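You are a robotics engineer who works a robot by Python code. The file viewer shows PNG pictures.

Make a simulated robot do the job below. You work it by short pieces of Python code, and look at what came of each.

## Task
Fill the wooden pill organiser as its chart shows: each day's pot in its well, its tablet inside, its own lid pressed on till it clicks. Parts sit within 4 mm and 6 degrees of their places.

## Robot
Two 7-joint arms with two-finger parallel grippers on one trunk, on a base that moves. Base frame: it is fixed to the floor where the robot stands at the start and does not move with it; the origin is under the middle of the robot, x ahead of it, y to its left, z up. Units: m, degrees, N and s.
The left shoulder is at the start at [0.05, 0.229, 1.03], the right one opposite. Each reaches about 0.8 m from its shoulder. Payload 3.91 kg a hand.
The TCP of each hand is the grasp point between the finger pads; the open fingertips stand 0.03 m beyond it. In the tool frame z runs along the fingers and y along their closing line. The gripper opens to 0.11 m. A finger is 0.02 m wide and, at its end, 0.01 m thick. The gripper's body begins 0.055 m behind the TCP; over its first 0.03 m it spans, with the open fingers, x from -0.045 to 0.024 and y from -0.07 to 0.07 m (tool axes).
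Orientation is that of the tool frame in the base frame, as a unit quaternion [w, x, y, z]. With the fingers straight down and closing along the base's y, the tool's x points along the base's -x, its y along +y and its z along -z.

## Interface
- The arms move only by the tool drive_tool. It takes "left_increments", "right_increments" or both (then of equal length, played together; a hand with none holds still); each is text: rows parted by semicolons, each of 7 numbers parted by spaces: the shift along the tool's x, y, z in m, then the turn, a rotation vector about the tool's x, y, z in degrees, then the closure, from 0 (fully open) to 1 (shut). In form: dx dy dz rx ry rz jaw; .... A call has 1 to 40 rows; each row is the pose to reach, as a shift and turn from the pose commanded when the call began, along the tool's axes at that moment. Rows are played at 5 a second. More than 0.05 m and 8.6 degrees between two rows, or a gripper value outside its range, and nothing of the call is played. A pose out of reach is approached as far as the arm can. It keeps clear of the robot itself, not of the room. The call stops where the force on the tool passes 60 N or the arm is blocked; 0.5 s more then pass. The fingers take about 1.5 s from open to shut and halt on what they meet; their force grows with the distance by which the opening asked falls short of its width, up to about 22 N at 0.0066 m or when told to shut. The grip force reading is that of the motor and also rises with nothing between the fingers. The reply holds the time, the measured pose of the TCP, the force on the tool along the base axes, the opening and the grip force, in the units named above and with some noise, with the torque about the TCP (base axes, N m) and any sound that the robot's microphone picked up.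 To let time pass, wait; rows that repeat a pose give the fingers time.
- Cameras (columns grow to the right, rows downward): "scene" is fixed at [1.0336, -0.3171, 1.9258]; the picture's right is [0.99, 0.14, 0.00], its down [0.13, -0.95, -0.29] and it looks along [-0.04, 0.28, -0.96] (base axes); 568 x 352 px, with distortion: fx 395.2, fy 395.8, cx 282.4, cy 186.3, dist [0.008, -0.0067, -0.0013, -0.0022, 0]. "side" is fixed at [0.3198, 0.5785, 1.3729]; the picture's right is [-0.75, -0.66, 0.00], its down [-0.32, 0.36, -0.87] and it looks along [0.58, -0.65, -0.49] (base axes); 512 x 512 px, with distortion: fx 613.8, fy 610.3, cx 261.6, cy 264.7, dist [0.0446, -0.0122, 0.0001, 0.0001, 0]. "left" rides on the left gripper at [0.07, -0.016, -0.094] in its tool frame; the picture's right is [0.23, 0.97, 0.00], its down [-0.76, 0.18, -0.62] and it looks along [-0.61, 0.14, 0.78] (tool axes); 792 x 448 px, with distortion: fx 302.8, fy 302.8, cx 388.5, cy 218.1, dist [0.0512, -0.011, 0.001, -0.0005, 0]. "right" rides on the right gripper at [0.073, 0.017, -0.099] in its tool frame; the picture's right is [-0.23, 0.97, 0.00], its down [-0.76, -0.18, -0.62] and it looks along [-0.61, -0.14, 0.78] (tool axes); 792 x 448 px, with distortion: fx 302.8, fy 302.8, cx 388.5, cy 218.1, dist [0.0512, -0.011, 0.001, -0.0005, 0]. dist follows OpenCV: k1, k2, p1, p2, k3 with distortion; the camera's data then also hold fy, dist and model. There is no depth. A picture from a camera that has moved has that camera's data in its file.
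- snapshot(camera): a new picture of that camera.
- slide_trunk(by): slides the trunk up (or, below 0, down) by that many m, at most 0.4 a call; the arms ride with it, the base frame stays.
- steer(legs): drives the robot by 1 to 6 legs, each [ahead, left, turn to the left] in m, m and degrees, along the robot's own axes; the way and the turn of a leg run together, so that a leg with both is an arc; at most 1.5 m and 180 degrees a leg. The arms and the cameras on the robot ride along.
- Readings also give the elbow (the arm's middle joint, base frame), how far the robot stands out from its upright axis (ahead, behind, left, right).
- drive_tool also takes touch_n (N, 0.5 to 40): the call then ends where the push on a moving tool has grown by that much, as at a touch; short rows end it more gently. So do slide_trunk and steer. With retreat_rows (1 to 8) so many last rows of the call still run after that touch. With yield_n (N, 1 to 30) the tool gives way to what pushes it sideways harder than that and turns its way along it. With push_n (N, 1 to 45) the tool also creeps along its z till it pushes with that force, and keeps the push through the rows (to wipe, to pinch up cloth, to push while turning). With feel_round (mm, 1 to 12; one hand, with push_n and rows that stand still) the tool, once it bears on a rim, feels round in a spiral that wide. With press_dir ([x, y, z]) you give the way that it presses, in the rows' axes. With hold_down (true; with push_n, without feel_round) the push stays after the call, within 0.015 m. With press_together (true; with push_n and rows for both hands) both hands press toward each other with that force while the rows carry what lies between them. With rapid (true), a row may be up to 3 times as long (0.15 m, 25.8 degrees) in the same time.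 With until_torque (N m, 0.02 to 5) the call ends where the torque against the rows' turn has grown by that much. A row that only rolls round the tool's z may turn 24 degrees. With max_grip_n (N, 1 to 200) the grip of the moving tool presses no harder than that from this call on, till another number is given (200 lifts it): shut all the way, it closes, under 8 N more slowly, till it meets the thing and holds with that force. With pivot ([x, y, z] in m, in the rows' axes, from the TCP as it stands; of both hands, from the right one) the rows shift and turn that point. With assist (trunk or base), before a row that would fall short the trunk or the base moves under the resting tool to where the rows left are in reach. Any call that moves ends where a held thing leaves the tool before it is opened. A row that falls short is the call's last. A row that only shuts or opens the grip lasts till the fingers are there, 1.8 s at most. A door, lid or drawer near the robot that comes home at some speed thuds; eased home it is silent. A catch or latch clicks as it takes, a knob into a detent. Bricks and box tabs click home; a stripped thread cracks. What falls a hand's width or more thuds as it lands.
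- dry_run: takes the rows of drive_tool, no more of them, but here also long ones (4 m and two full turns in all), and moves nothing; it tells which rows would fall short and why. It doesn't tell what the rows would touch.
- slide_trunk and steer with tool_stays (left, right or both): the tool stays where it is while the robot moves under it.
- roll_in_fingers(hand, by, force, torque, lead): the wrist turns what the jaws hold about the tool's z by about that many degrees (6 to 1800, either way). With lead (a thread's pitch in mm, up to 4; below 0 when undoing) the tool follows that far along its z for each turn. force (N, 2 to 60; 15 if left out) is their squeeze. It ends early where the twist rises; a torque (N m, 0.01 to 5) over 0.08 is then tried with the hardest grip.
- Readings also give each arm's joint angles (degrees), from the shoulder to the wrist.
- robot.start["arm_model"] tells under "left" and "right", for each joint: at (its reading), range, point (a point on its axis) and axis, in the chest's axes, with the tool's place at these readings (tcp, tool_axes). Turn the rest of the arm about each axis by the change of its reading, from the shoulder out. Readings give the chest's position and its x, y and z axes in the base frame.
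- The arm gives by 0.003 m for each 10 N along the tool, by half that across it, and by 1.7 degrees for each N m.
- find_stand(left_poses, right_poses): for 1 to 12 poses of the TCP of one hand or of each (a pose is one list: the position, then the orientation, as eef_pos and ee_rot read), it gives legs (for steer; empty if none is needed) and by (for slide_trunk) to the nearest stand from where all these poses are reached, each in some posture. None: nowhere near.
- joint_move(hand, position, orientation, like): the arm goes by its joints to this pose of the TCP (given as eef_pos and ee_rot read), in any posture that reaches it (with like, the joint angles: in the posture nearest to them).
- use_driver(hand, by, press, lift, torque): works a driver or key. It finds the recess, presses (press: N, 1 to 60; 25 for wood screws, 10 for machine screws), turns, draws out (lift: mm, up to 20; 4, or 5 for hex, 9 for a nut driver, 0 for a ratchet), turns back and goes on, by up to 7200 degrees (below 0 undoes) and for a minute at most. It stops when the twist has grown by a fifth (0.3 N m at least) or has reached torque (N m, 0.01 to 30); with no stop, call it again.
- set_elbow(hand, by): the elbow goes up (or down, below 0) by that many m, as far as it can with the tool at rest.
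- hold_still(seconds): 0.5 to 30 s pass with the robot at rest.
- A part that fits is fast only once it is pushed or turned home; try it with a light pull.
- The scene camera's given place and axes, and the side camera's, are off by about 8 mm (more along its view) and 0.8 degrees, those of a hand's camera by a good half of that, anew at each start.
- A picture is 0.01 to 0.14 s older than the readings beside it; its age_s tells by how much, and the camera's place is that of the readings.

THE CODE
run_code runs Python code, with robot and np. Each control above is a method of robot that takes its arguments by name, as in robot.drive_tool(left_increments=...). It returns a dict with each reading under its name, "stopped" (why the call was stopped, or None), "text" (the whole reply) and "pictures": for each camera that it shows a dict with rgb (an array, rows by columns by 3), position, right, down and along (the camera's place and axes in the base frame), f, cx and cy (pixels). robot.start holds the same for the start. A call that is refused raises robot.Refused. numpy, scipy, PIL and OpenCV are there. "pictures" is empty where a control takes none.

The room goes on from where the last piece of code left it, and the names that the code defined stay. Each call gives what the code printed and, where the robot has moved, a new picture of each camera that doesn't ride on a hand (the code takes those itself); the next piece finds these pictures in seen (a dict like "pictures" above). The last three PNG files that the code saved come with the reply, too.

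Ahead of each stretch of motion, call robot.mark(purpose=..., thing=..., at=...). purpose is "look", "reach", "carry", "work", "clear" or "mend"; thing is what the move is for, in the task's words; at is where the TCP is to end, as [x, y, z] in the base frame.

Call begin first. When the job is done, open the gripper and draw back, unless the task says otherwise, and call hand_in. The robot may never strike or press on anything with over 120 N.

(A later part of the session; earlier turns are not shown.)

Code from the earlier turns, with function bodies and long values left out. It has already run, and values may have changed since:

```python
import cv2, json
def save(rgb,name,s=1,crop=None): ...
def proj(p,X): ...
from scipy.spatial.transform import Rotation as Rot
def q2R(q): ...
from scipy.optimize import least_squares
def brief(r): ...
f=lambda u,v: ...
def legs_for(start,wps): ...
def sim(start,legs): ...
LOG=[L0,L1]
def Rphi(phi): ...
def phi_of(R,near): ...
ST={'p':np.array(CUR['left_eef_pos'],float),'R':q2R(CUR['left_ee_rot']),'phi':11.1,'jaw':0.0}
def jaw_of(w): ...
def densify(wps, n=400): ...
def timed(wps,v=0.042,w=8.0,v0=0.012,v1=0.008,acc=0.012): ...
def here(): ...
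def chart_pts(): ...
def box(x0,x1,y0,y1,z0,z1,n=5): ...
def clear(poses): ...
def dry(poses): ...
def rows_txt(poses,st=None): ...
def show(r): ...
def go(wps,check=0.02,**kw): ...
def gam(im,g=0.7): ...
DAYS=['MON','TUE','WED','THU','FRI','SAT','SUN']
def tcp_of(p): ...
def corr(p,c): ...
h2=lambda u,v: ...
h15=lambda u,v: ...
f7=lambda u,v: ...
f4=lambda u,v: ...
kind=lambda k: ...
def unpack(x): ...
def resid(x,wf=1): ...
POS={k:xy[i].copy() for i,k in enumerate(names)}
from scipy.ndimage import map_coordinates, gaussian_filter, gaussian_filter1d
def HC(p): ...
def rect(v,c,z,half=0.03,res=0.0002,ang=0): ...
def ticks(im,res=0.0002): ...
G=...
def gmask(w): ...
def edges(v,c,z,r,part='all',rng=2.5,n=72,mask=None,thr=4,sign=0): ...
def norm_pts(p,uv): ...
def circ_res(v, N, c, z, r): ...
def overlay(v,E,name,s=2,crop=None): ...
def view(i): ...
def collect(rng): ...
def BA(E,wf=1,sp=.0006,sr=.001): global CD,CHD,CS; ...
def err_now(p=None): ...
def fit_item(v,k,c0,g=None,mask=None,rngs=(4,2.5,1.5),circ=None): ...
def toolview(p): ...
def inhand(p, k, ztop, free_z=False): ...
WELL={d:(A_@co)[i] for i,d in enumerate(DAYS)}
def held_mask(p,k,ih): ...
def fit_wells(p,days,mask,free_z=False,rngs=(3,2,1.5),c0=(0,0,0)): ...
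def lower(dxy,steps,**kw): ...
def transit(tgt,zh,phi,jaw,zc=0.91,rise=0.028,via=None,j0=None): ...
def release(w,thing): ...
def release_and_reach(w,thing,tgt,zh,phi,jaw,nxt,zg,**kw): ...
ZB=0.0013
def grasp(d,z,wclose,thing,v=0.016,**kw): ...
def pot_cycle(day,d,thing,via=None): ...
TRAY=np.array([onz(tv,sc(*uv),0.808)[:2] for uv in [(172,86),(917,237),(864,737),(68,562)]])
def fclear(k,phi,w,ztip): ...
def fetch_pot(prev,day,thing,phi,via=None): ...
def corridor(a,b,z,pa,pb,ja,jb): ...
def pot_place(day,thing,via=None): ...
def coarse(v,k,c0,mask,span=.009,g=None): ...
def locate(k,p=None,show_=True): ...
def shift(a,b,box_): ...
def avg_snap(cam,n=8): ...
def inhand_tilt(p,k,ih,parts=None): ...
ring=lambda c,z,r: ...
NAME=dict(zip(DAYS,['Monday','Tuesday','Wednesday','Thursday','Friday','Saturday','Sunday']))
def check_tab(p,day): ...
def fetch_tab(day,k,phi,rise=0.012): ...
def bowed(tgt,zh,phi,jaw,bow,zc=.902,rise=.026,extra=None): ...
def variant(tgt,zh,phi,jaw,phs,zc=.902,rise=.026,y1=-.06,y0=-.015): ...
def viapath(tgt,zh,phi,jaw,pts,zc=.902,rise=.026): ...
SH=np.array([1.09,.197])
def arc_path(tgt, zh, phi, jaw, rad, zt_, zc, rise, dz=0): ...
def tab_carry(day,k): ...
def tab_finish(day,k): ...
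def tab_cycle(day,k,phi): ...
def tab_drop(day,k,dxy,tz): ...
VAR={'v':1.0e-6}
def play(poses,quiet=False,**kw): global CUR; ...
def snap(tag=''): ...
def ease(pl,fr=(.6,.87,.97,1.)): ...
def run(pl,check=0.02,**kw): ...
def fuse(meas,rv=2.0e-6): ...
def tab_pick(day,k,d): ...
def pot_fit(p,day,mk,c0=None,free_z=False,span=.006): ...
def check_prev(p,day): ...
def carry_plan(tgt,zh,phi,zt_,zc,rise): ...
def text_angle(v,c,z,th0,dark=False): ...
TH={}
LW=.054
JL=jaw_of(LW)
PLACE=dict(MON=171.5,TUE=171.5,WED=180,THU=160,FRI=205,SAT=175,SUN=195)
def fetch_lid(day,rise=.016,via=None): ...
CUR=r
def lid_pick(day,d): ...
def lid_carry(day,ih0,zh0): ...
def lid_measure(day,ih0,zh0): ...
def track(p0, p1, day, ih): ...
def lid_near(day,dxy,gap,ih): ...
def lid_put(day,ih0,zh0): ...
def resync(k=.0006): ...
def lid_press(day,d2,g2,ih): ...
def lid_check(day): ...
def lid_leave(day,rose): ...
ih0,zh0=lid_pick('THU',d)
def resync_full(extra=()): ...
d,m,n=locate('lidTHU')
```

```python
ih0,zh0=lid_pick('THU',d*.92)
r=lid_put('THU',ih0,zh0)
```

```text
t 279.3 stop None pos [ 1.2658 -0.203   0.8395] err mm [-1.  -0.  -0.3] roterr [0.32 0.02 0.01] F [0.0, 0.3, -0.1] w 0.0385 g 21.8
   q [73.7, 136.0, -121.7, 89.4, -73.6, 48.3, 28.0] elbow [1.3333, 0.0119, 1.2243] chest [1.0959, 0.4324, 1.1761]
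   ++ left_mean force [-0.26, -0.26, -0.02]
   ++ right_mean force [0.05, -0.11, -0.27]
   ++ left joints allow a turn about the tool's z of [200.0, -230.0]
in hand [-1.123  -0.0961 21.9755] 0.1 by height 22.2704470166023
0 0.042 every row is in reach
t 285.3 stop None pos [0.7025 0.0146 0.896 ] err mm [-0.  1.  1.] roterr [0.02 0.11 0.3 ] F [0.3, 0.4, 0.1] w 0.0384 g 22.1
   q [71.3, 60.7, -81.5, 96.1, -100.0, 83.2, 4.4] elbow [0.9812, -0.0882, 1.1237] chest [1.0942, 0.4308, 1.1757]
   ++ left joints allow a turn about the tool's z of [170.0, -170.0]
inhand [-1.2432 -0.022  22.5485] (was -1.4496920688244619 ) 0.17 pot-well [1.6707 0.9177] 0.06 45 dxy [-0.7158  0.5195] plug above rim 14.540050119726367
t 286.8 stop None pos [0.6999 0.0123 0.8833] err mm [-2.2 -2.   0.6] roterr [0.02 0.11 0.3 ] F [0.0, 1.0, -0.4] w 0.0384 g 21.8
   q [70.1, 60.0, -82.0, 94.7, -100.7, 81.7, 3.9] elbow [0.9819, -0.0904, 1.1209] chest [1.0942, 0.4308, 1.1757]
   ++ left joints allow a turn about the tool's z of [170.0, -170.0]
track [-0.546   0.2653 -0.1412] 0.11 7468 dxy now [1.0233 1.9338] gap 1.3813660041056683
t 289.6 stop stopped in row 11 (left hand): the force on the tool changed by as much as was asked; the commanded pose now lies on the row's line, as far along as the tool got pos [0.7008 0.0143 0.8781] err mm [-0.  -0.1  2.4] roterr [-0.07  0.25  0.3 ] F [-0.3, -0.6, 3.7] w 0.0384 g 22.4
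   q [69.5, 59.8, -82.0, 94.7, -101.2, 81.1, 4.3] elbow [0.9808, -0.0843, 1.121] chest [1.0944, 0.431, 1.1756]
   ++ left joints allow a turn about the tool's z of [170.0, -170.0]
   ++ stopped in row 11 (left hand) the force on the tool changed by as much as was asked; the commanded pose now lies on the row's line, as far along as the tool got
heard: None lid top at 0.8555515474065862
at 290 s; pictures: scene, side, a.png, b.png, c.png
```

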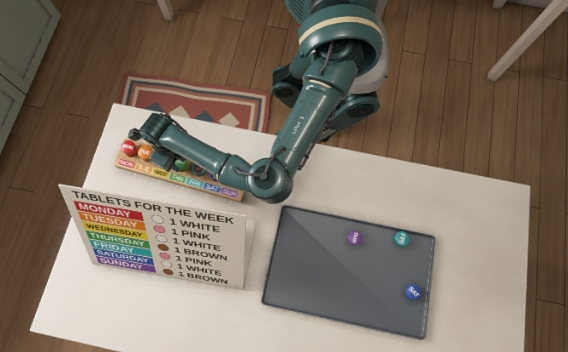

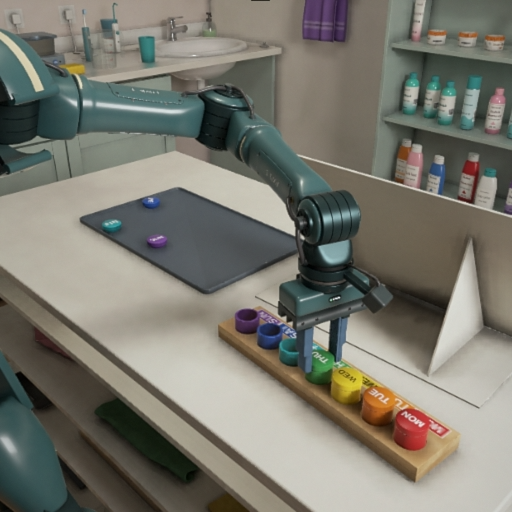

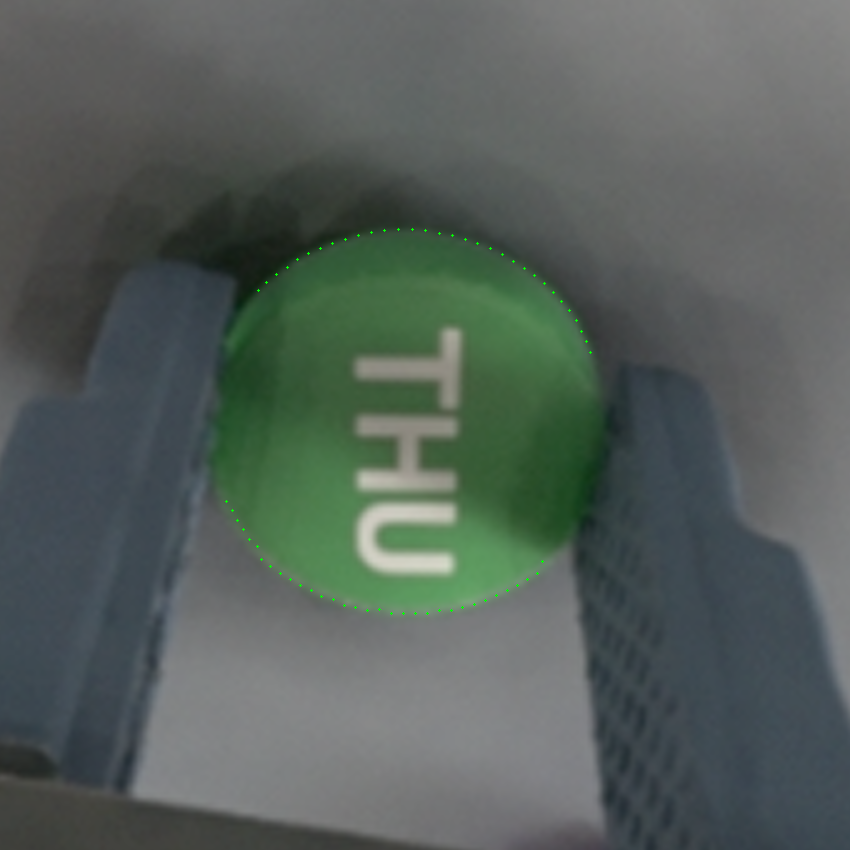

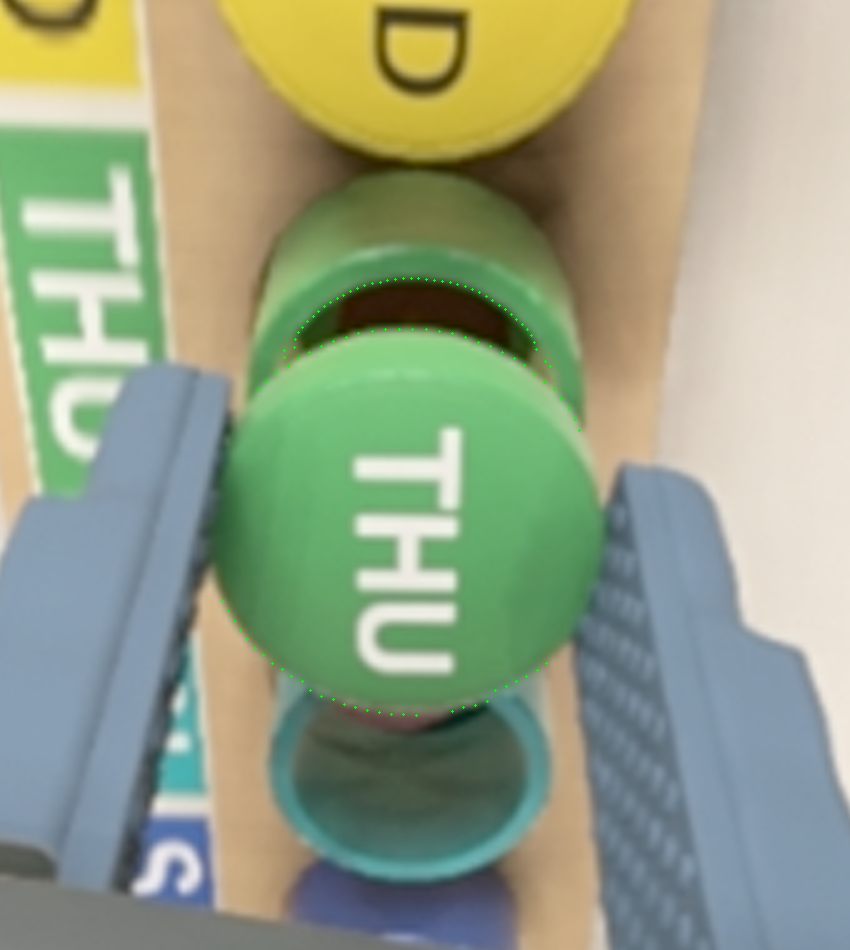

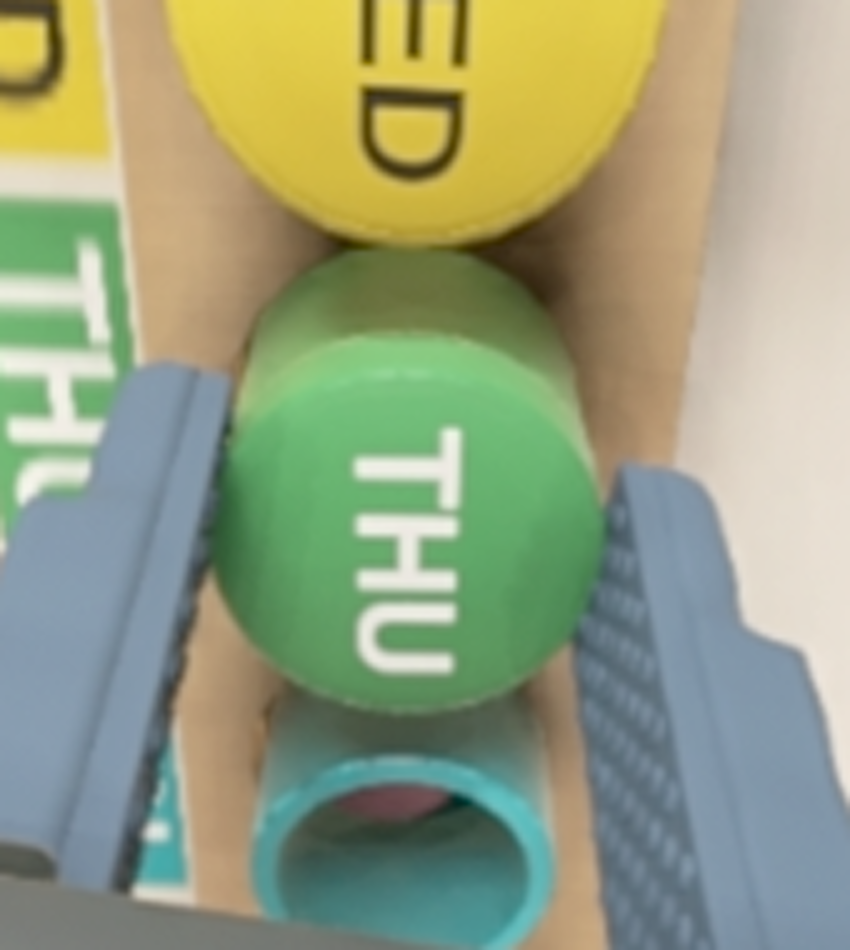

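```python
h=here();r=play([h]*5,push_n=18);print('heard:',r.get('heard'))
p=snap('eTHU');save(gam(avg_snap('left',3)),'c.png',5,(300,70,470,260));print(inhand(p,'lid',.0225,True)[0])
```

```text
t 290.8 stop None pos [0.6991 0.0142 0.8767] err mm [ 0.2 -0.2  6.9] roterr [-0.28  0.4   0.42] F [1.2, -1.3, 18.6] w 0.0385 g 22.2
   q [69.2, 59.7, -81.9, 94.6, -101.5, 80.7, 4.3] elbow [0.9803, -0.0863, 1.1179] chest [1.095, 0.433, 1.1771]
   ++ left_mean force [1.36, -1.2, 14.13]
   ++ right_mean force [-0.11, 0.07, -0.2]
   ++ left joints allow a turn about the tool's z of [170.0, -170.0]
   ++ heard snap
heard: snap
[-0.0006 -0.0001  0.0212]
at 291 s; pictures: scene, side, c.png
```

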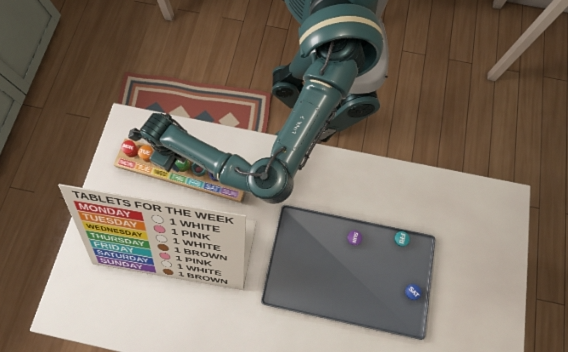

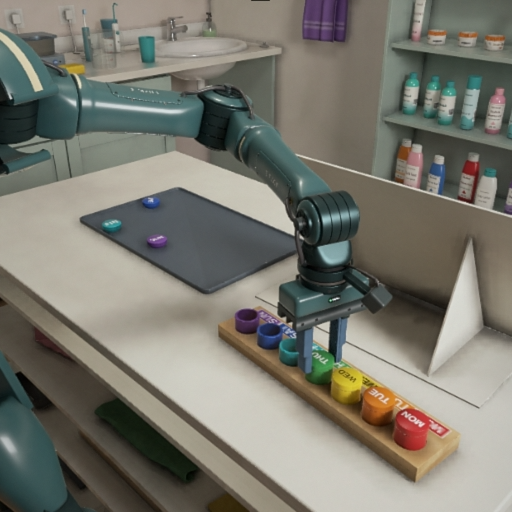

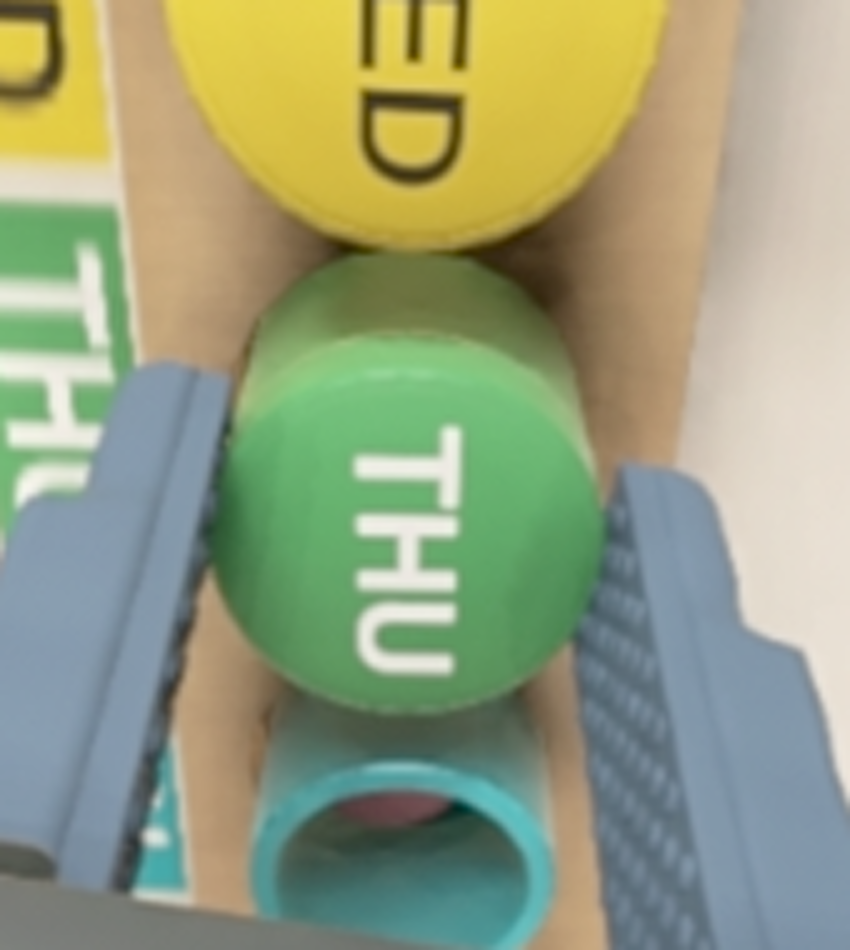

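```python
def lid_check(day):
    F=max(CUR['left_contact_force'][2],0);p0=LOG[-1];zs=(CUR['left_eef_pos'][2]+tcp_of(p0)[0][2])/2;up=F/3000+.003;h=np.array(here())
    r=play([h+[0,0,up*f,0,0] for f in(.35,.7,.92,1.)],quiet=True);p=snap('u'+day);show(r)
    rose=(r['left_eef_pos'][2]+tcp_of(p)[0][2])/2-zs
    if r['left_contact_force'][2]>1.2 or rose<.0012:
        up=max(r['left_contact_force'][2],0)/1700+.0028-max(rose,0);h=np.array(here());r=play([h+[0,0,up*f,0,0] for f in(.5,.9,1.)]);resync();p=snap('u'+day)
    else: resync();p=snap('u'+day)
    rose=(r['left_eef_pos'][2]+tcp_of(p)[0][2])/2-zs;print('rose mm',rose*1e3)
    a_=gam(p0['rgb'])[90:250,315:455];b_=gam(avg_snap('left',3))[90:250,315:455];save(np.hstack([a_,b_]),'c.png',5)
    return rose
rose=lid_check('THU')
```

```text
t 291.7 stop None pos [0.699  0.0143 0.8769] err mm [ 0.1 -0.1 -2.1] roterr [0.   0.   0.19] F [0.5, 0.0, 2.9] w 0.0385 g 21.9
   q [69.3, 59.7, -81.9, 94.7, -101.3, 81.0, 4.2] elbow [0.9803, -0.0863, 1.1179] chest [1.0942, 0.4314, 1.1767]
   ++ left joints allow a turn about the tool's z of [170.0, -170.0]
t 292.6 stop None pos [0.7011 0.0141 0.8804] err mm [ 2.2 -0.3 -2.8] roterr [-0.11  0.02  0.19] F [0.2, -0.2, 0.8] w 0.0385 g 21.8
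   q [69.6, 59.9, -81.7, 95.1, -101.2, 81.6, 4.4] elbow [0.9789, -0.085, 1.1175] chest [1.094, 0.4311, 1.1769]
   ++ left joints allow a turn about the tool's z of [170.0, -170.0]
rose mm 4.082240512837565
at 293 s; pictures: scene, side, c.png
```

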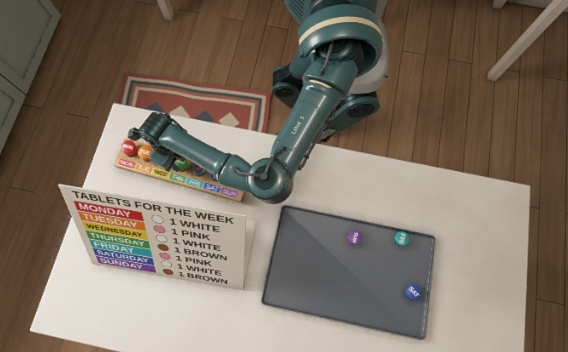

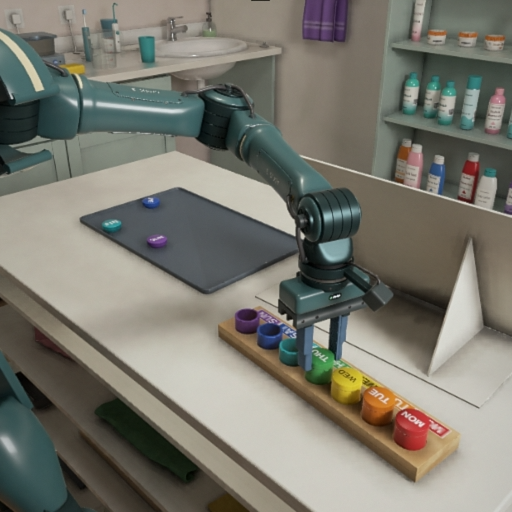

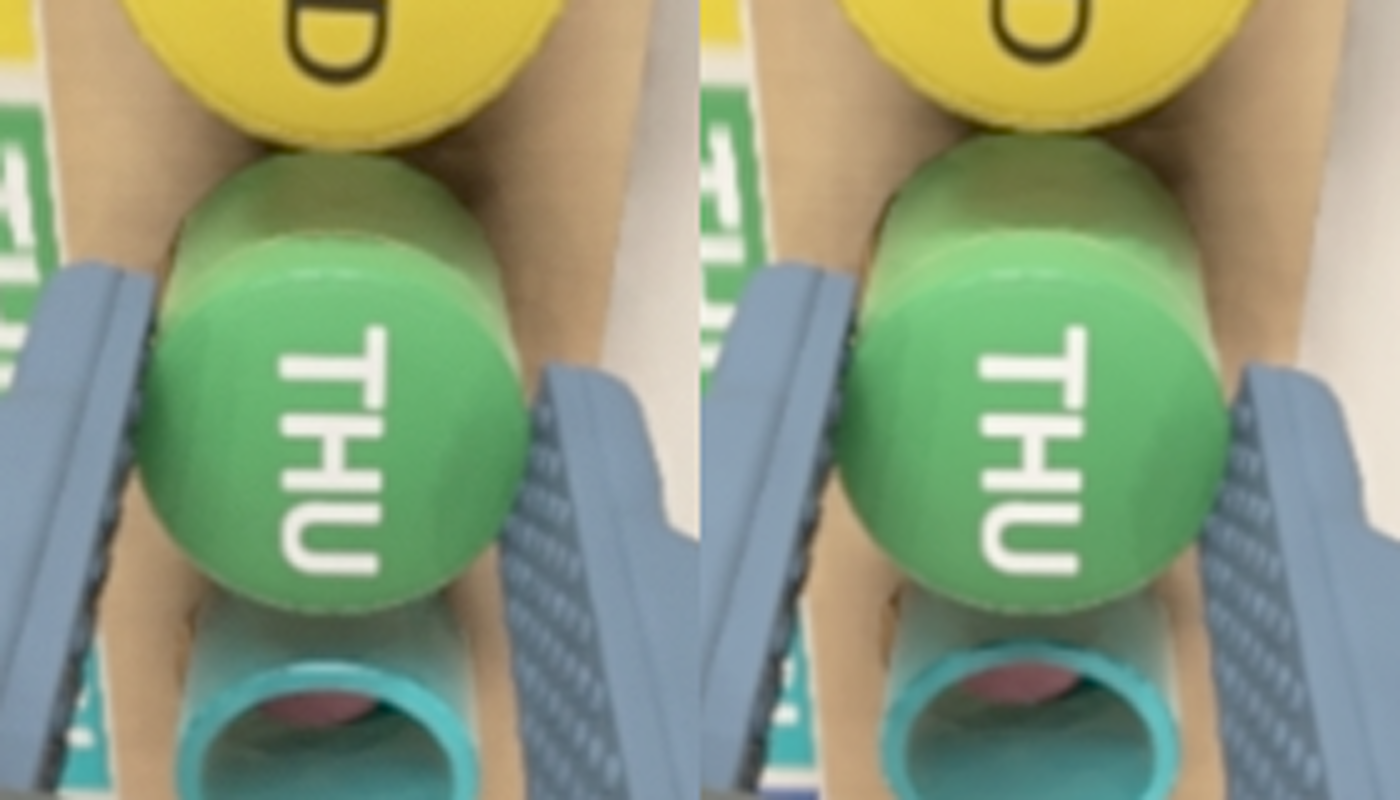

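```python
u_=(TRAY[1]-TRAY[0])/np.linalg.norm(TRAY[1]-TRAY[0]);n_=np.array([-u_[1],u_[0]]);L_=[]
for p in LOG[5:]:
    if not p['tag'].startswith('h'): continue
    v=HC(p);mk=gmask(p['w']);g=cv2.GaussianBlur(p['rgb'].astype(np.float32).mean(2),(0,0),.7);ns=np.arange(-.004,.03,.0002);res=[]
    for s in np.arange(.1,.41,.01):
        X=np.c_[TRAY[0]+s*u_+ns[:,None]*n_,np.full(len(ns),.808)]
        if ((X-v['position'])@v['along']).min()<.06 or np.linalg.norm(X[0]-v['position'])>.3: continue
        uv=proj(v,X)
        if uv.min()<2 or uv[:,0].max()>789 or uv[:,1].max()>445 or mk[uv[:,1].astype(int),uv[:,0].astype(int)].any(): continue
        pr=map_coordinates(g,[uv[:,1],uv[:,0]],order=1);res.append(ns[np.gradient(pr).argmax()])
    if len(res)>5:
        cn=(v['position'][:2]-TRAY[0])@n_;sl=(np.median(res)-cn)/(v['position'][2]-.808);L_.append((sl,np.median(res)));print(p['tag'],len(res),'slope',round(sl,2),'edge mm',round(np.median(res)*1e3,1))
L_=np.array(L_);L2=L_[L_[:,0]>.3];co_=np.polyfit(L2[:,0],L2[:,1],1);print('rim top z',.808+co_[0],'at n',co_[1],'lid n',(POS['lidFRI']-TRAY[0])@n_)
for ph in(95,100,105,115.5):
    pl=transit(POS['lidFRI'],0.860,ph,JL,zc=.905,rise=.016);print(ph,fclear('lidFRI',ph,.05,.811),dry(np.vstack([pl,[*POS['lidFRI'],.84,ph,JL]]))[:120])
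```

```text
hpotTUE 12 slope 0.65 edge mm 9.6
hpotTHU 6 slope 1.25 edge mm 9.7
hw1 13 slope 1.31 edge mm 10.0
hp1 6 slope 0.2 edge mm 7.1
hw2 16 slope 1.16 edge mm 7.0
hw3 9 slope 0.74 edge mm 8.0
hb1 9 slope 0.41 edge mm 8.4
hlidMON 18 slope 0.23 edge mm 7.6
hlidMON 18 slope 0.23 edge mm 7.8
rim top z 0.8086696987986897 at n 0.00816658840277641 lid n -0.02145828626112388
95 (6, 'rim') every row is in reach
100 (3, 'rim') every row is in reach
105 (0, 'rim') every row is in reach
115.5 (-5, 'rim') every row is in reach
at 293 s; pictures: scene, side
```

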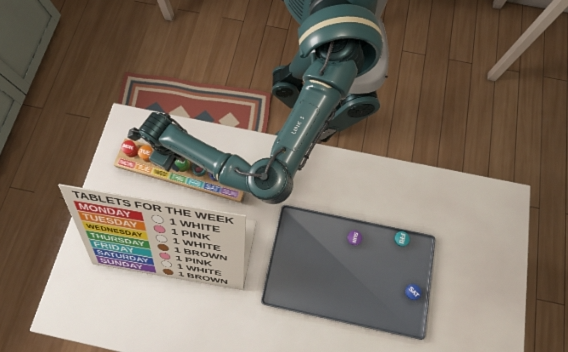

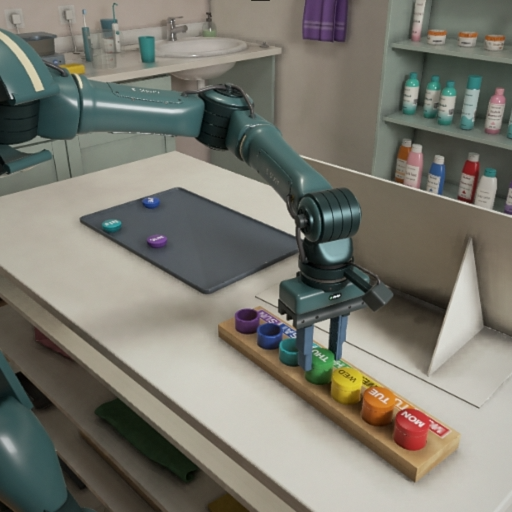

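```python
PLACE['FRI']=191.5;PLACE['SUN']=188;PICK={d:PLACE[d]-(-8.5-TH[d]) for d in DAYS}
def arc_path(tgt,zh,phi,jaw,rad,zt_,zc,rise,dz=0):
    h=here();a=np.array(h[:2]);pts=[];e=np.array([1.015,-.075])
    for f in(.36,.7):
        q=a+(e-a)*f;u=q-SH;L=np.linalg.norm(u);rr=rad if f<.5 else min(rad,(rad+.30)/2+.02)
        if np.linalg.norm(e-a)>.15 or f>.5 and np.linalg.norm(e-a)>.09: pts.append([*(SH+u/L*max(L,rr)),zt_+dz])
    pts+=[[*e,zt_+.010+dz]]
    if tgt[0]<.84: pts+=[[.905,-.025,zc-.002]]
    P_=np.vstack([a,np.array(pts)[:,:2],tgt]);s=np.r_[0,np.cumsum(np.linalg.norm(np.diff(P_,axis=0),axis=1))]
    ph=[h[3]+(phi-h[3])*x/s[-1] for x in s[1:-1]]
    u1=P_[1]-a;u1/=np.linalg.norm(u1);u2=P_[-2]-tgt;d2=np.linalg.norm(u2);u2/=d2
    W=[h,[*(a+u1*.001),h[2]+rise,h[3],jaw]]+[[*q,f,jaw] for q,f in zip(pts,ph)]
    if d2>.06: W.append([*(tgt+u2*.035),zc-.003,phi-(phi-h[3])*.02/s[-1],jaw])
    W.append([*tgt,zh,phi,jaw])
    return timed(W,v=0.046,v0=.008,v1=.003,acc=.009)
def fetch_lid(day,rise=.016,via=None,w=LW):
    k='lid'+day;phi=PICK[day];fc=fclear(k,phi,w,.811);print('finger room',fc)
    robot.mark(purpose='reach',thing=f'{NAME[day]} lid',at=[*map(float,POS[k]),0.8415])
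    pl=transit(POS[k],0.862,phi,jaw_of(w),zc=0.905,rise=rise,via=via)
    r=run(pl);assert r['stopped'] is None
    d,m,n=locate(k);assert m<.5 and n>40 and np.abs(d).max()<.008
    return d*.9
def lid_press(day,d2,g2,ih):
    robot.mark(purpose='work',thing=f'{NAME[day]} lid',at=[*map(float,WELL[day]),0.878])
    s=np.array([.3,.9,1.3,1.5,1.5,1.3,1.2,1,.5]);r=play(lower(d2*.8,s/s.sum()*(g2+.0055+.001)),touch_n=12);top=r['left_eef_pos'][2]-ih[2];print('heard:',r.get('heard'),'lid top at',top)
    if not r.get('heard'):
        assert top<.8572
        r=play([here()]*5,push_n=18);print('heard:',r.get('heard'))
    p=snap('e'+day);save(gam(avg_snap('left',3)),'c.png',5,(300,70,470,260));return r
def lid_check(day):
    F=max(CUR['left_contact_force'][2],0);p0=LOG[-1];zs=(CUR['left_eef_pos'][2]+tcp_of(p0)[0][2])/2;up=F/1800+.0033;h=np.array(here())
    r=play([h+[0,0,up*f,0,0] for f in(.3,.62,.88,.98,1.)]);resync();p=snap('u'+day)
    rose=(r['left_eef_pos'][2]+tcp_of(p)[0][2])/2-zs;print('rose mm',rose*1e3)
    a_=gam(p0['rgb'])[90:250,315:455];b_=gam(avg_snap('left',3))[90:250,315:455];save(np.hstack([a_,b_]),'c.png',5)
    return rose
lid_leave('THU',.0035)
d=fetch_lid('FRI',w=.052)
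```

```text
t 293.6 stop None pos [0.7014 0.0157 0.8773] err mm [0.  1.2 1.5] roterr [0.   0.   0.19] F [-0.8, 1.0, 0.0] w 0.0385 g 21.9
   q [69.2, 59.8, -81.8, 94.8, -101.3, 81.2, 4.3] elbow [0.9786, -0.0876, 1.1174] chest [1.094, 0.4312, 1.1769]
   ++ left joints allow a turn about the tool's z of [170.0, -170.0]
finger room (2, 'rim')
t 298.9 stop None pos [ 1.3451 -0.1133  0.8646] err mm [-1.2 -1.1  2.6] roterr [ 0.11 -0.23  0.09] F [0.8, 0.0, 0.9] w 0.0521 g 0.1
   q [53.6, 143.9, -131.7, 100.8, -49.3, 29.3, -169.0] elbow [1.3232, 0.0432, 1.3096] chest [1.0949, 0.4315, 1.1763]
   ++ left joints allow a turn about the tool's z of [0.0, -360.0]
lidFRI seen at [ 1.3449 -0.1116] prior [ 1.3463 -0.1122] offset from TCP mm [-0.2386  1.7276] fit 0.3 63
at 299 s; pictures: scene, side, a.png
```

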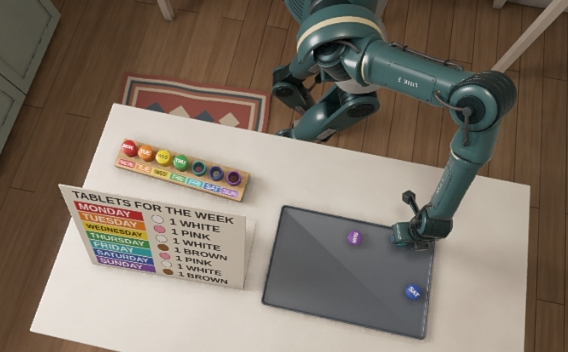

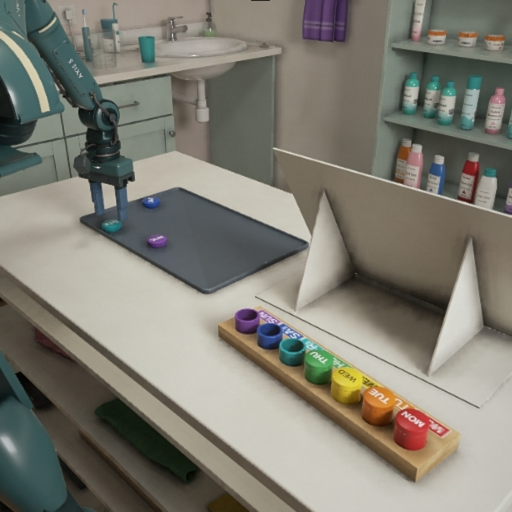

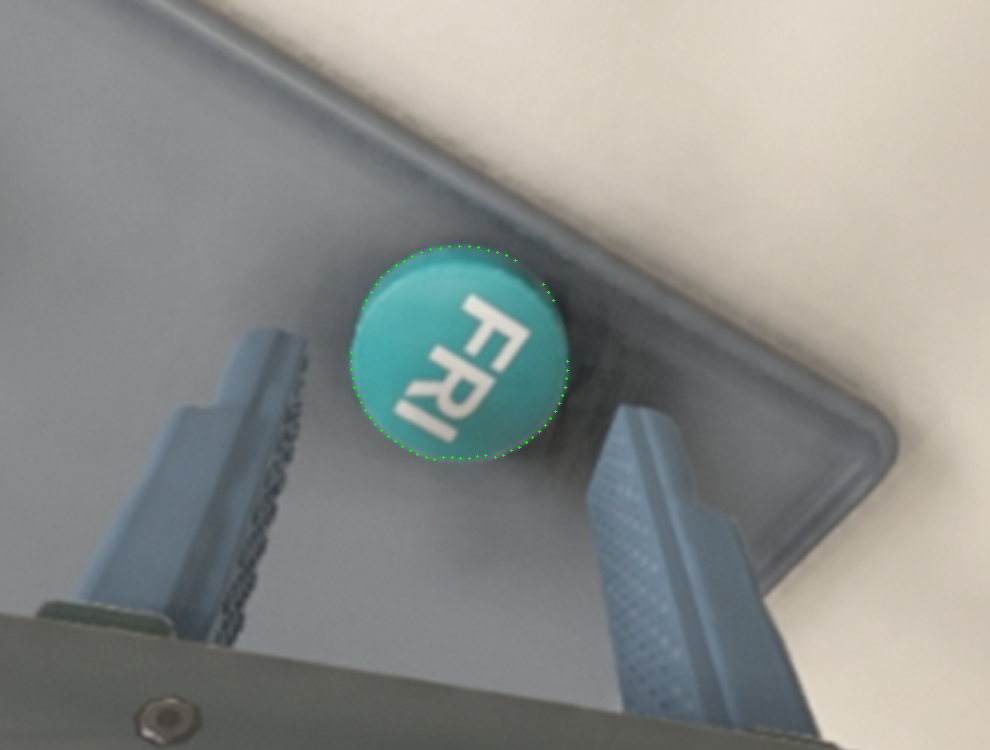

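```python
ih0,zh0=lid_pick('FRI',d)
r=lid_put('FRI',ih0,zh0)
```

```text
t 300.5 stop None pos [ 1.3467 -0.1097  0.8418] err mm [1.5 1.8 2. ] roterr [ 0.11 -0.23 -0.07] F [0.1, 0.2, 0.0] w 0.0386 g 22.2
   q [56.9, 141.5, -135.5, 99.0, -50.2, 26.8, -168.6] elbow [1.327, 0.0366, 1.295] chest [1.0949, 0.4315, 1.1763]
   ++ left_mean force [0.03, 0.14, 0.24]
   ++ right_mean force [0.1, -0.05, 0.01]
   ++ left joints allow a turn about the tool's z of [10.0, -360.0]
in hand [-1.3224  0.22   25.1196] 0.24 by height 24.02009804824612
0 0.056 every row is in reach
t 305.5 stop None pos [0.7522 0.0053 0.8944] err mm [-1.6 -0.7 -0.6] roterr [ 0.    0.   -0.02] F [0.0, 0.0, -1.1] w 0.039 g 21.7
   q [-49.6, 137.4, 10.7, 106.3, -64.9, 39.2, 31.1] elbow [0.9433, -0.0427, 1.3135] chest [1.0949, 0.4314, 1.1763]
   ++ left joints allow a turn about the tool's z of [210.0, -150.0]
inhand [-1.0813 -0.0466 24.1791] (was -0.7867715446973922 ) 0.2 pot-well [ 0.2447 -0.8937] 0.37 33 dxy [-0.5298 -0.5951] plug above rim 12.01164176421754
Traceback (most recent call last):
  File "code83", line 3, in <module>
    r=lid_put('FRI',ih0,zh0)
  File "code69", line 8, in lid_put
    dxy,gap,mq,nq,ih=lid_carry(day,ih0,zh0);assert mq<.3 and nq>20 and np.abs(dxy).max()<.005 and .008<gap<.018
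                                                   ^^^^^^^^^^^^^^^^^^^^^^^^^^^^^^^^^^^^^^^^^^^^^^^^^^^^^^^^^^^^
AssertionError
at 306 s; pictures: scene, side, a.png, b.png
```

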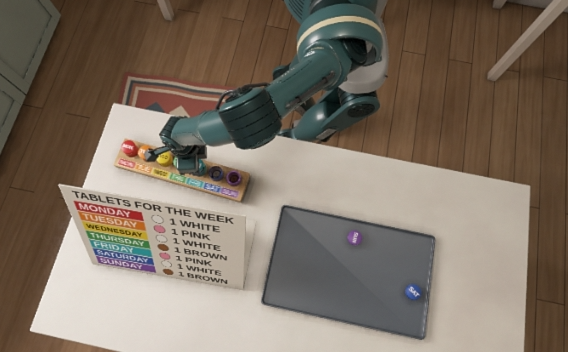

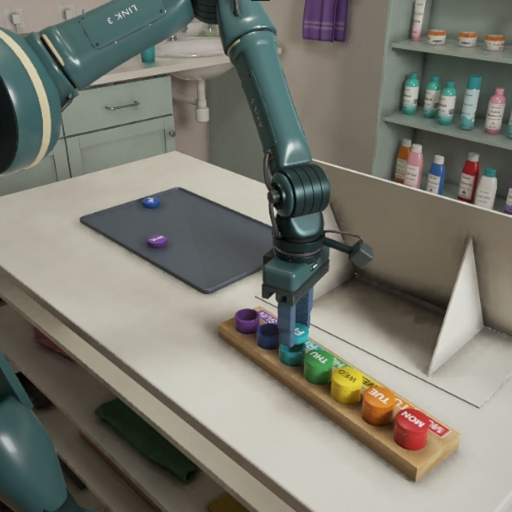

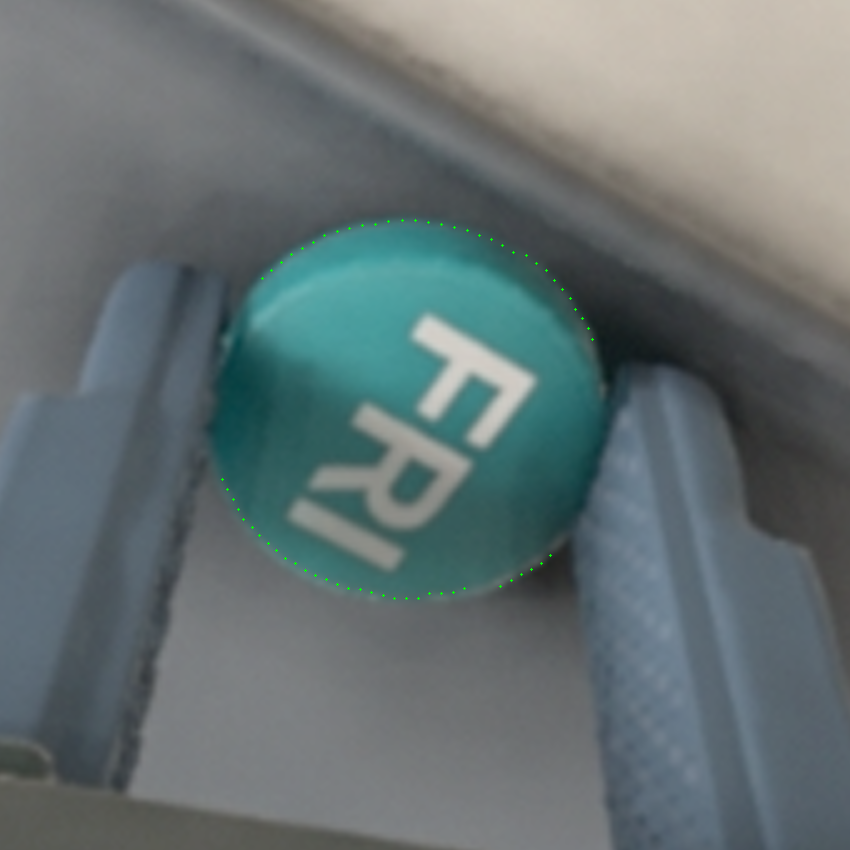

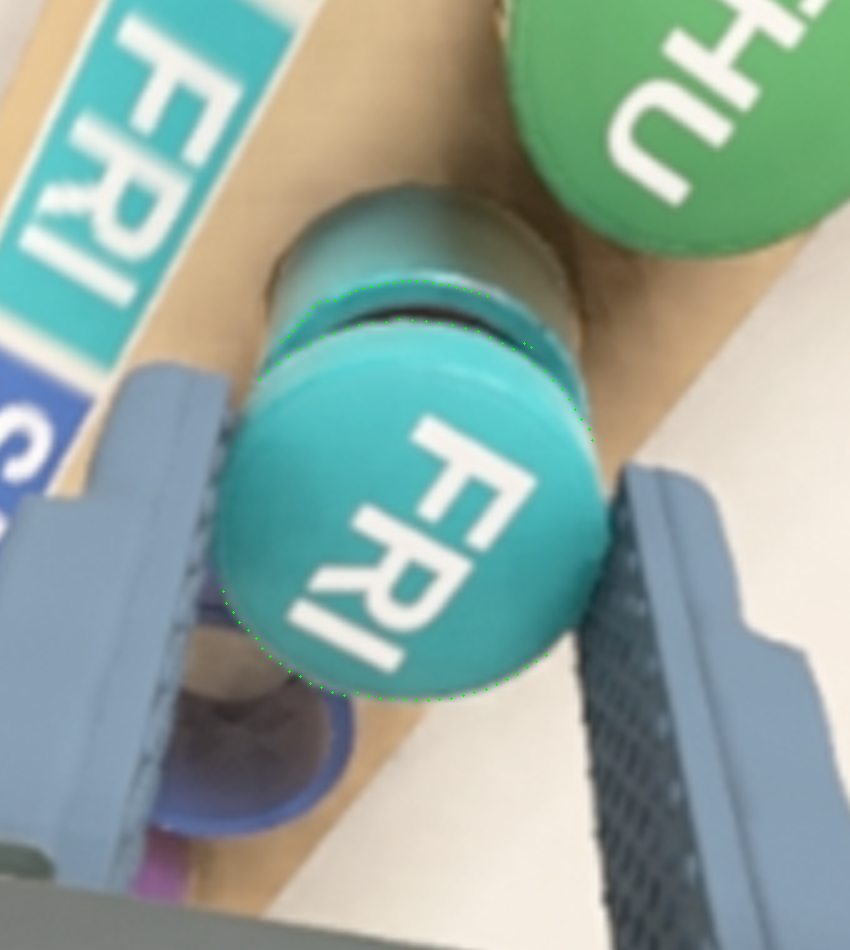

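```python
p1=LOG[-1];zz=(ih0[2]+zh0+.0234)/3;ih,m,E1=inhand(p1,'lid',zz,False);t,R=tcp_of(p1);B=t+R@(ih+[0,0,.0138])
def pot_by_label(tag,day,p1,ih):
    p0=[q for q in LOG[5:] if q['tag']==tag][-1];c0,m,n,E=pot_fit(p0,day,gmask(p0['w']));c,e,n2=track(p0,p1,day,ih);print(tag,(c0-WELL[day])*1e3,round(m,2),n,'track',c*1e3,round(e,2),n2,'->',(c0+c[:2]-WELL[day])*1e3);return c0+c[:2],c,e
cA,c_,e_=pot_by_label('dSAT','FRI',p1,ih);cB,_,_=pot_by_label('tSAT','FRI',p1,ih);cC,_,_=pot_by_label('dFRI','FRI',p1,ih)
mk=cv2.erode(held_mask(p1,'lid',ih),np.ones((3,3),np.uint8));v=HC(p1);c=cA.copy()
for rng in(1.5,1.2):
    uv=edges(v,c,G['zq'],G['rpi'],'near',rng,n=160,mask=mk,sign=1,thr=10);N=norm_pts(v,uv);s=least_squares(lambda x:np.r_[circ_res(v,N,x,G['zq'],G['rpi']),(x-cA)*300],c,x_scale=1e-3,loss='soft_l1',f_scale=.3);c=s.x
print('sliver',(c-WELL['FRI'])*1e3,len(uv),np.median(np.abs(s.fun)));print('dxy',(cA-B[:2])*1e3,(c-B[:2])*1e3,'gap',B[2]-G['zq']-c_[2])
overlay(p1,[uv,proj(v,ring(cA,G['zq'],G['rpo']))],'b.png',8,(335,90,440,190))
```

```text
dSAT [2.9554 0.9353] 0.17 194 track [-0.9818  0.3333  0.2892] 0.27 3594 -> [1.9736 1.2686]
tSAT [2.7094 1.7323] 0.17 192 track [-0.5684 -0.4458 -0.0658] 0.25 3484 -> [2.141  1.2865]
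dFRI [3.0421 0.8208] 0.11 129 track [-0.4947  0.4261 -0.686 ] 0.11 8344 -> [2.5474 1.247 ]
sliver [2.1444 1.0971] 33 0.1670428203699043
dxy [1.1991 1.5672] [1.3699 1.3957] gap 0.011722462440983968
at 306 s; pictures: b.png
```

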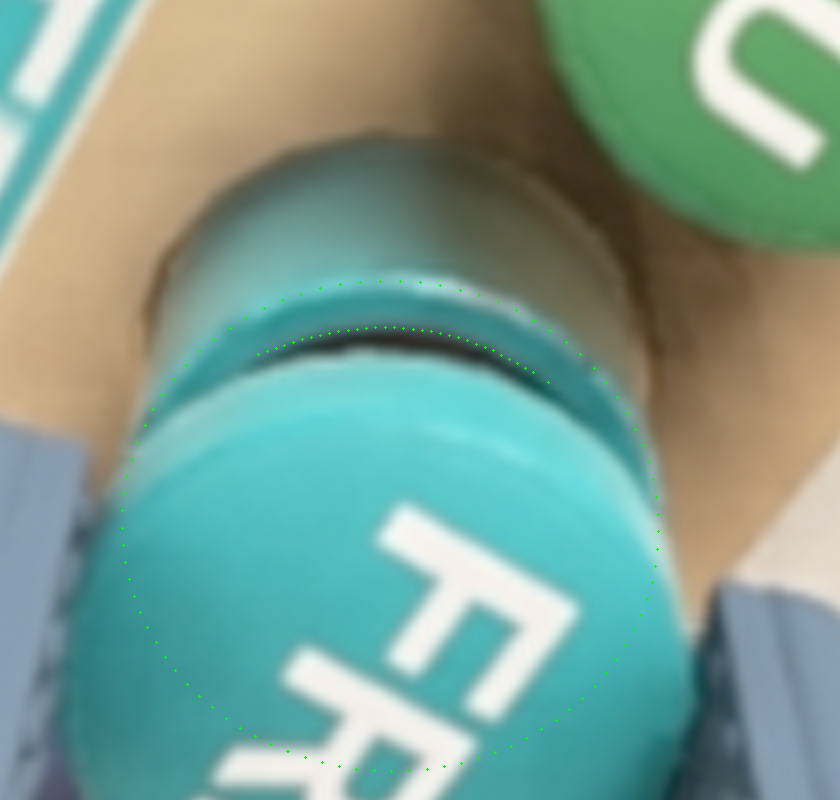

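```python
d2,g2=lid_near('FRI',np.array([.0014,.0015]),.0118,ih)
r=lid_press('FRI',d2,g2,ih)
```

```text
t 307.0 stop None pos [0.7553 0.0066 0.8864] err mm [ 1.1 -0.   1.5] roterr [-0.11 -0.01 -0.02] F [-0.5, 0.0, 0.3] w 0.039 g 21.9
   q [-51.8, 134.7, 13.6, 106.4, -69.5, 40.8, 33.9] elbow [0.9498, -0.0507, 1.2991] chest [1.095, 0.4314, 1.1758]
   ++ left joints allow a turn about the tool's z of [210.0, -150.0]
track [ 0.1053  0.0679 -0.4734] 0.09 9981 dxy now [-0.5517  0.1023] gap 2.8713963730442806
t 309.1 stop None pos [0.7541 0.0067 0.8768] err mm [0.2 0.  1.2] roterr [-0.11 -0.01 -0.02] F [0.0, -0.4, 1.7] w 0.039 g 22.0
   q [-53.6, 135.2, 13.8, 105.7, -69.9, 39.6, 34.2] elbow [0.9427, -0.0497, 1.2946] chest [1.0951, 0.4314, 1.1758]
   ++ left joints allow a turn about the tool's z of [210.0, -150.0]
heard: None lid top at 0.8526209294468182
t 310.6 stop None pos [0.7541 0.0086 0.8768] err mm [ 0.2 -0.3  5.9] roterr [-0.38  0.31 -0.02] F [1.2, -2.3, 15.2] w 0.0389 g 22.2
   q [-54.1, 135.5, 13.8, 105.5, -70.3, 39.1, 34.6] elbow [0.9433, -0.0492, 1.2929] chest [1.0956, 0.4325, 1.1776]
   ++ left_mean force [1.71, -1.55, 14.07]
   ++ right_mean force [-0.02, -0.27, -0.15]
   ++ left joints allow a turn about the tool's z of [210.0, -140.0]
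   ++ heard snap
heard: snap
at 311 s; pictures: scene, side, c.png
```

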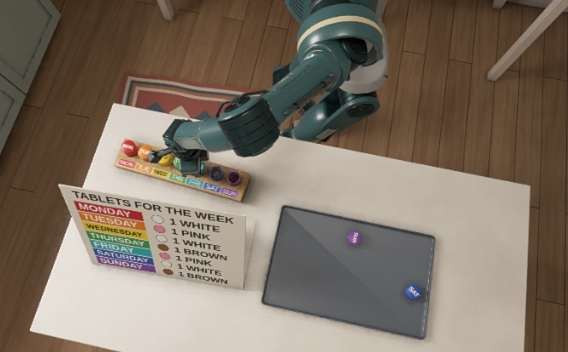

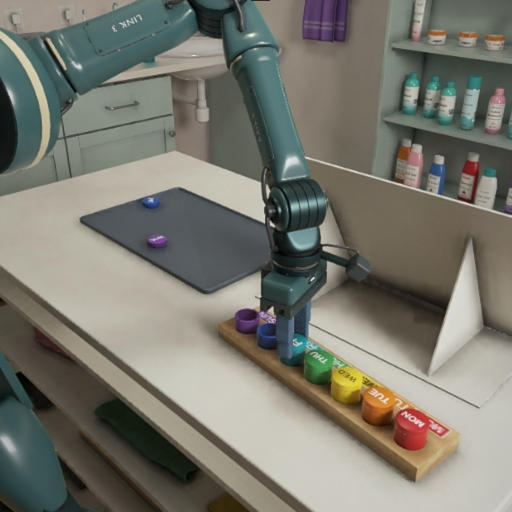

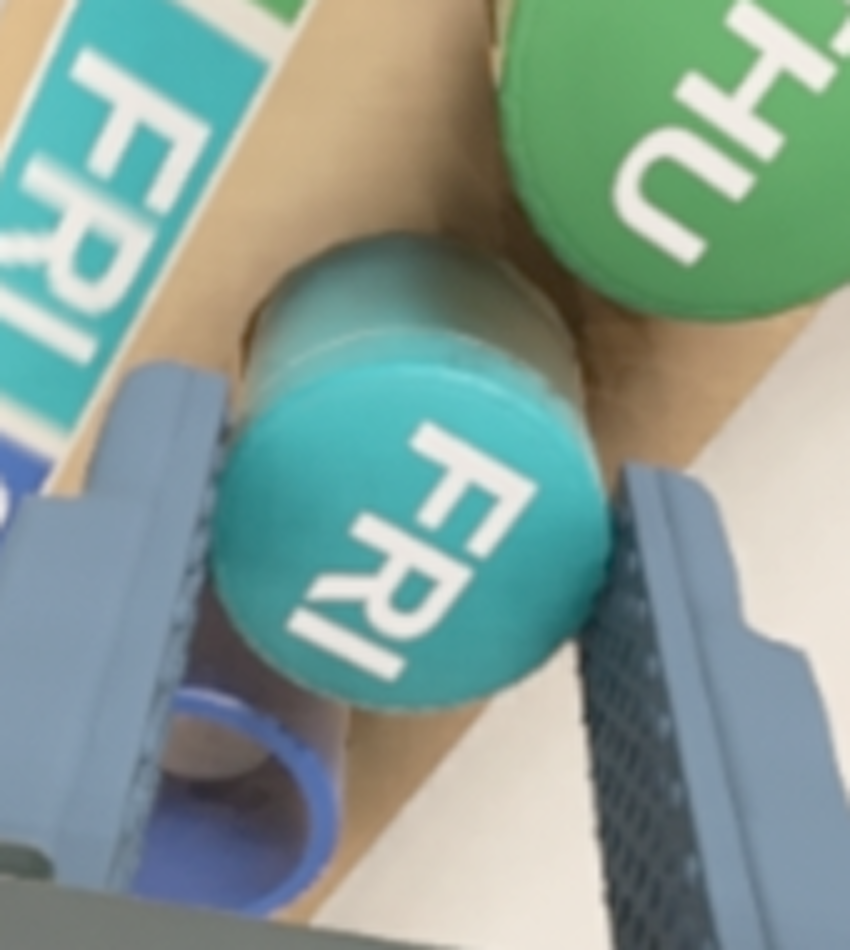

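```python
rose=lid_check('FRI')
```

```text
t 311.7 stop None pos [0.7538 0.0064 0.8819] err mm [-0.1 -2.5 -0.8] roterr [-0.01  0.11 -0.02] F [-0.7, -0.1, 0.0] w 0.0388 g 22.1
   q [-52.8, 135.0, 13.7, 106.0, -69.7, 40.0, 34.0] elbow [0.9452, -0.0529, 1.2983] chest [1.0952, 0.4307, 1.177]
   ++ left joints allow a turn about the tool's z of [210.0, -150.0]
rose mm 5.247020545498415
at 312 s; pictures: scene, side, c.png
```

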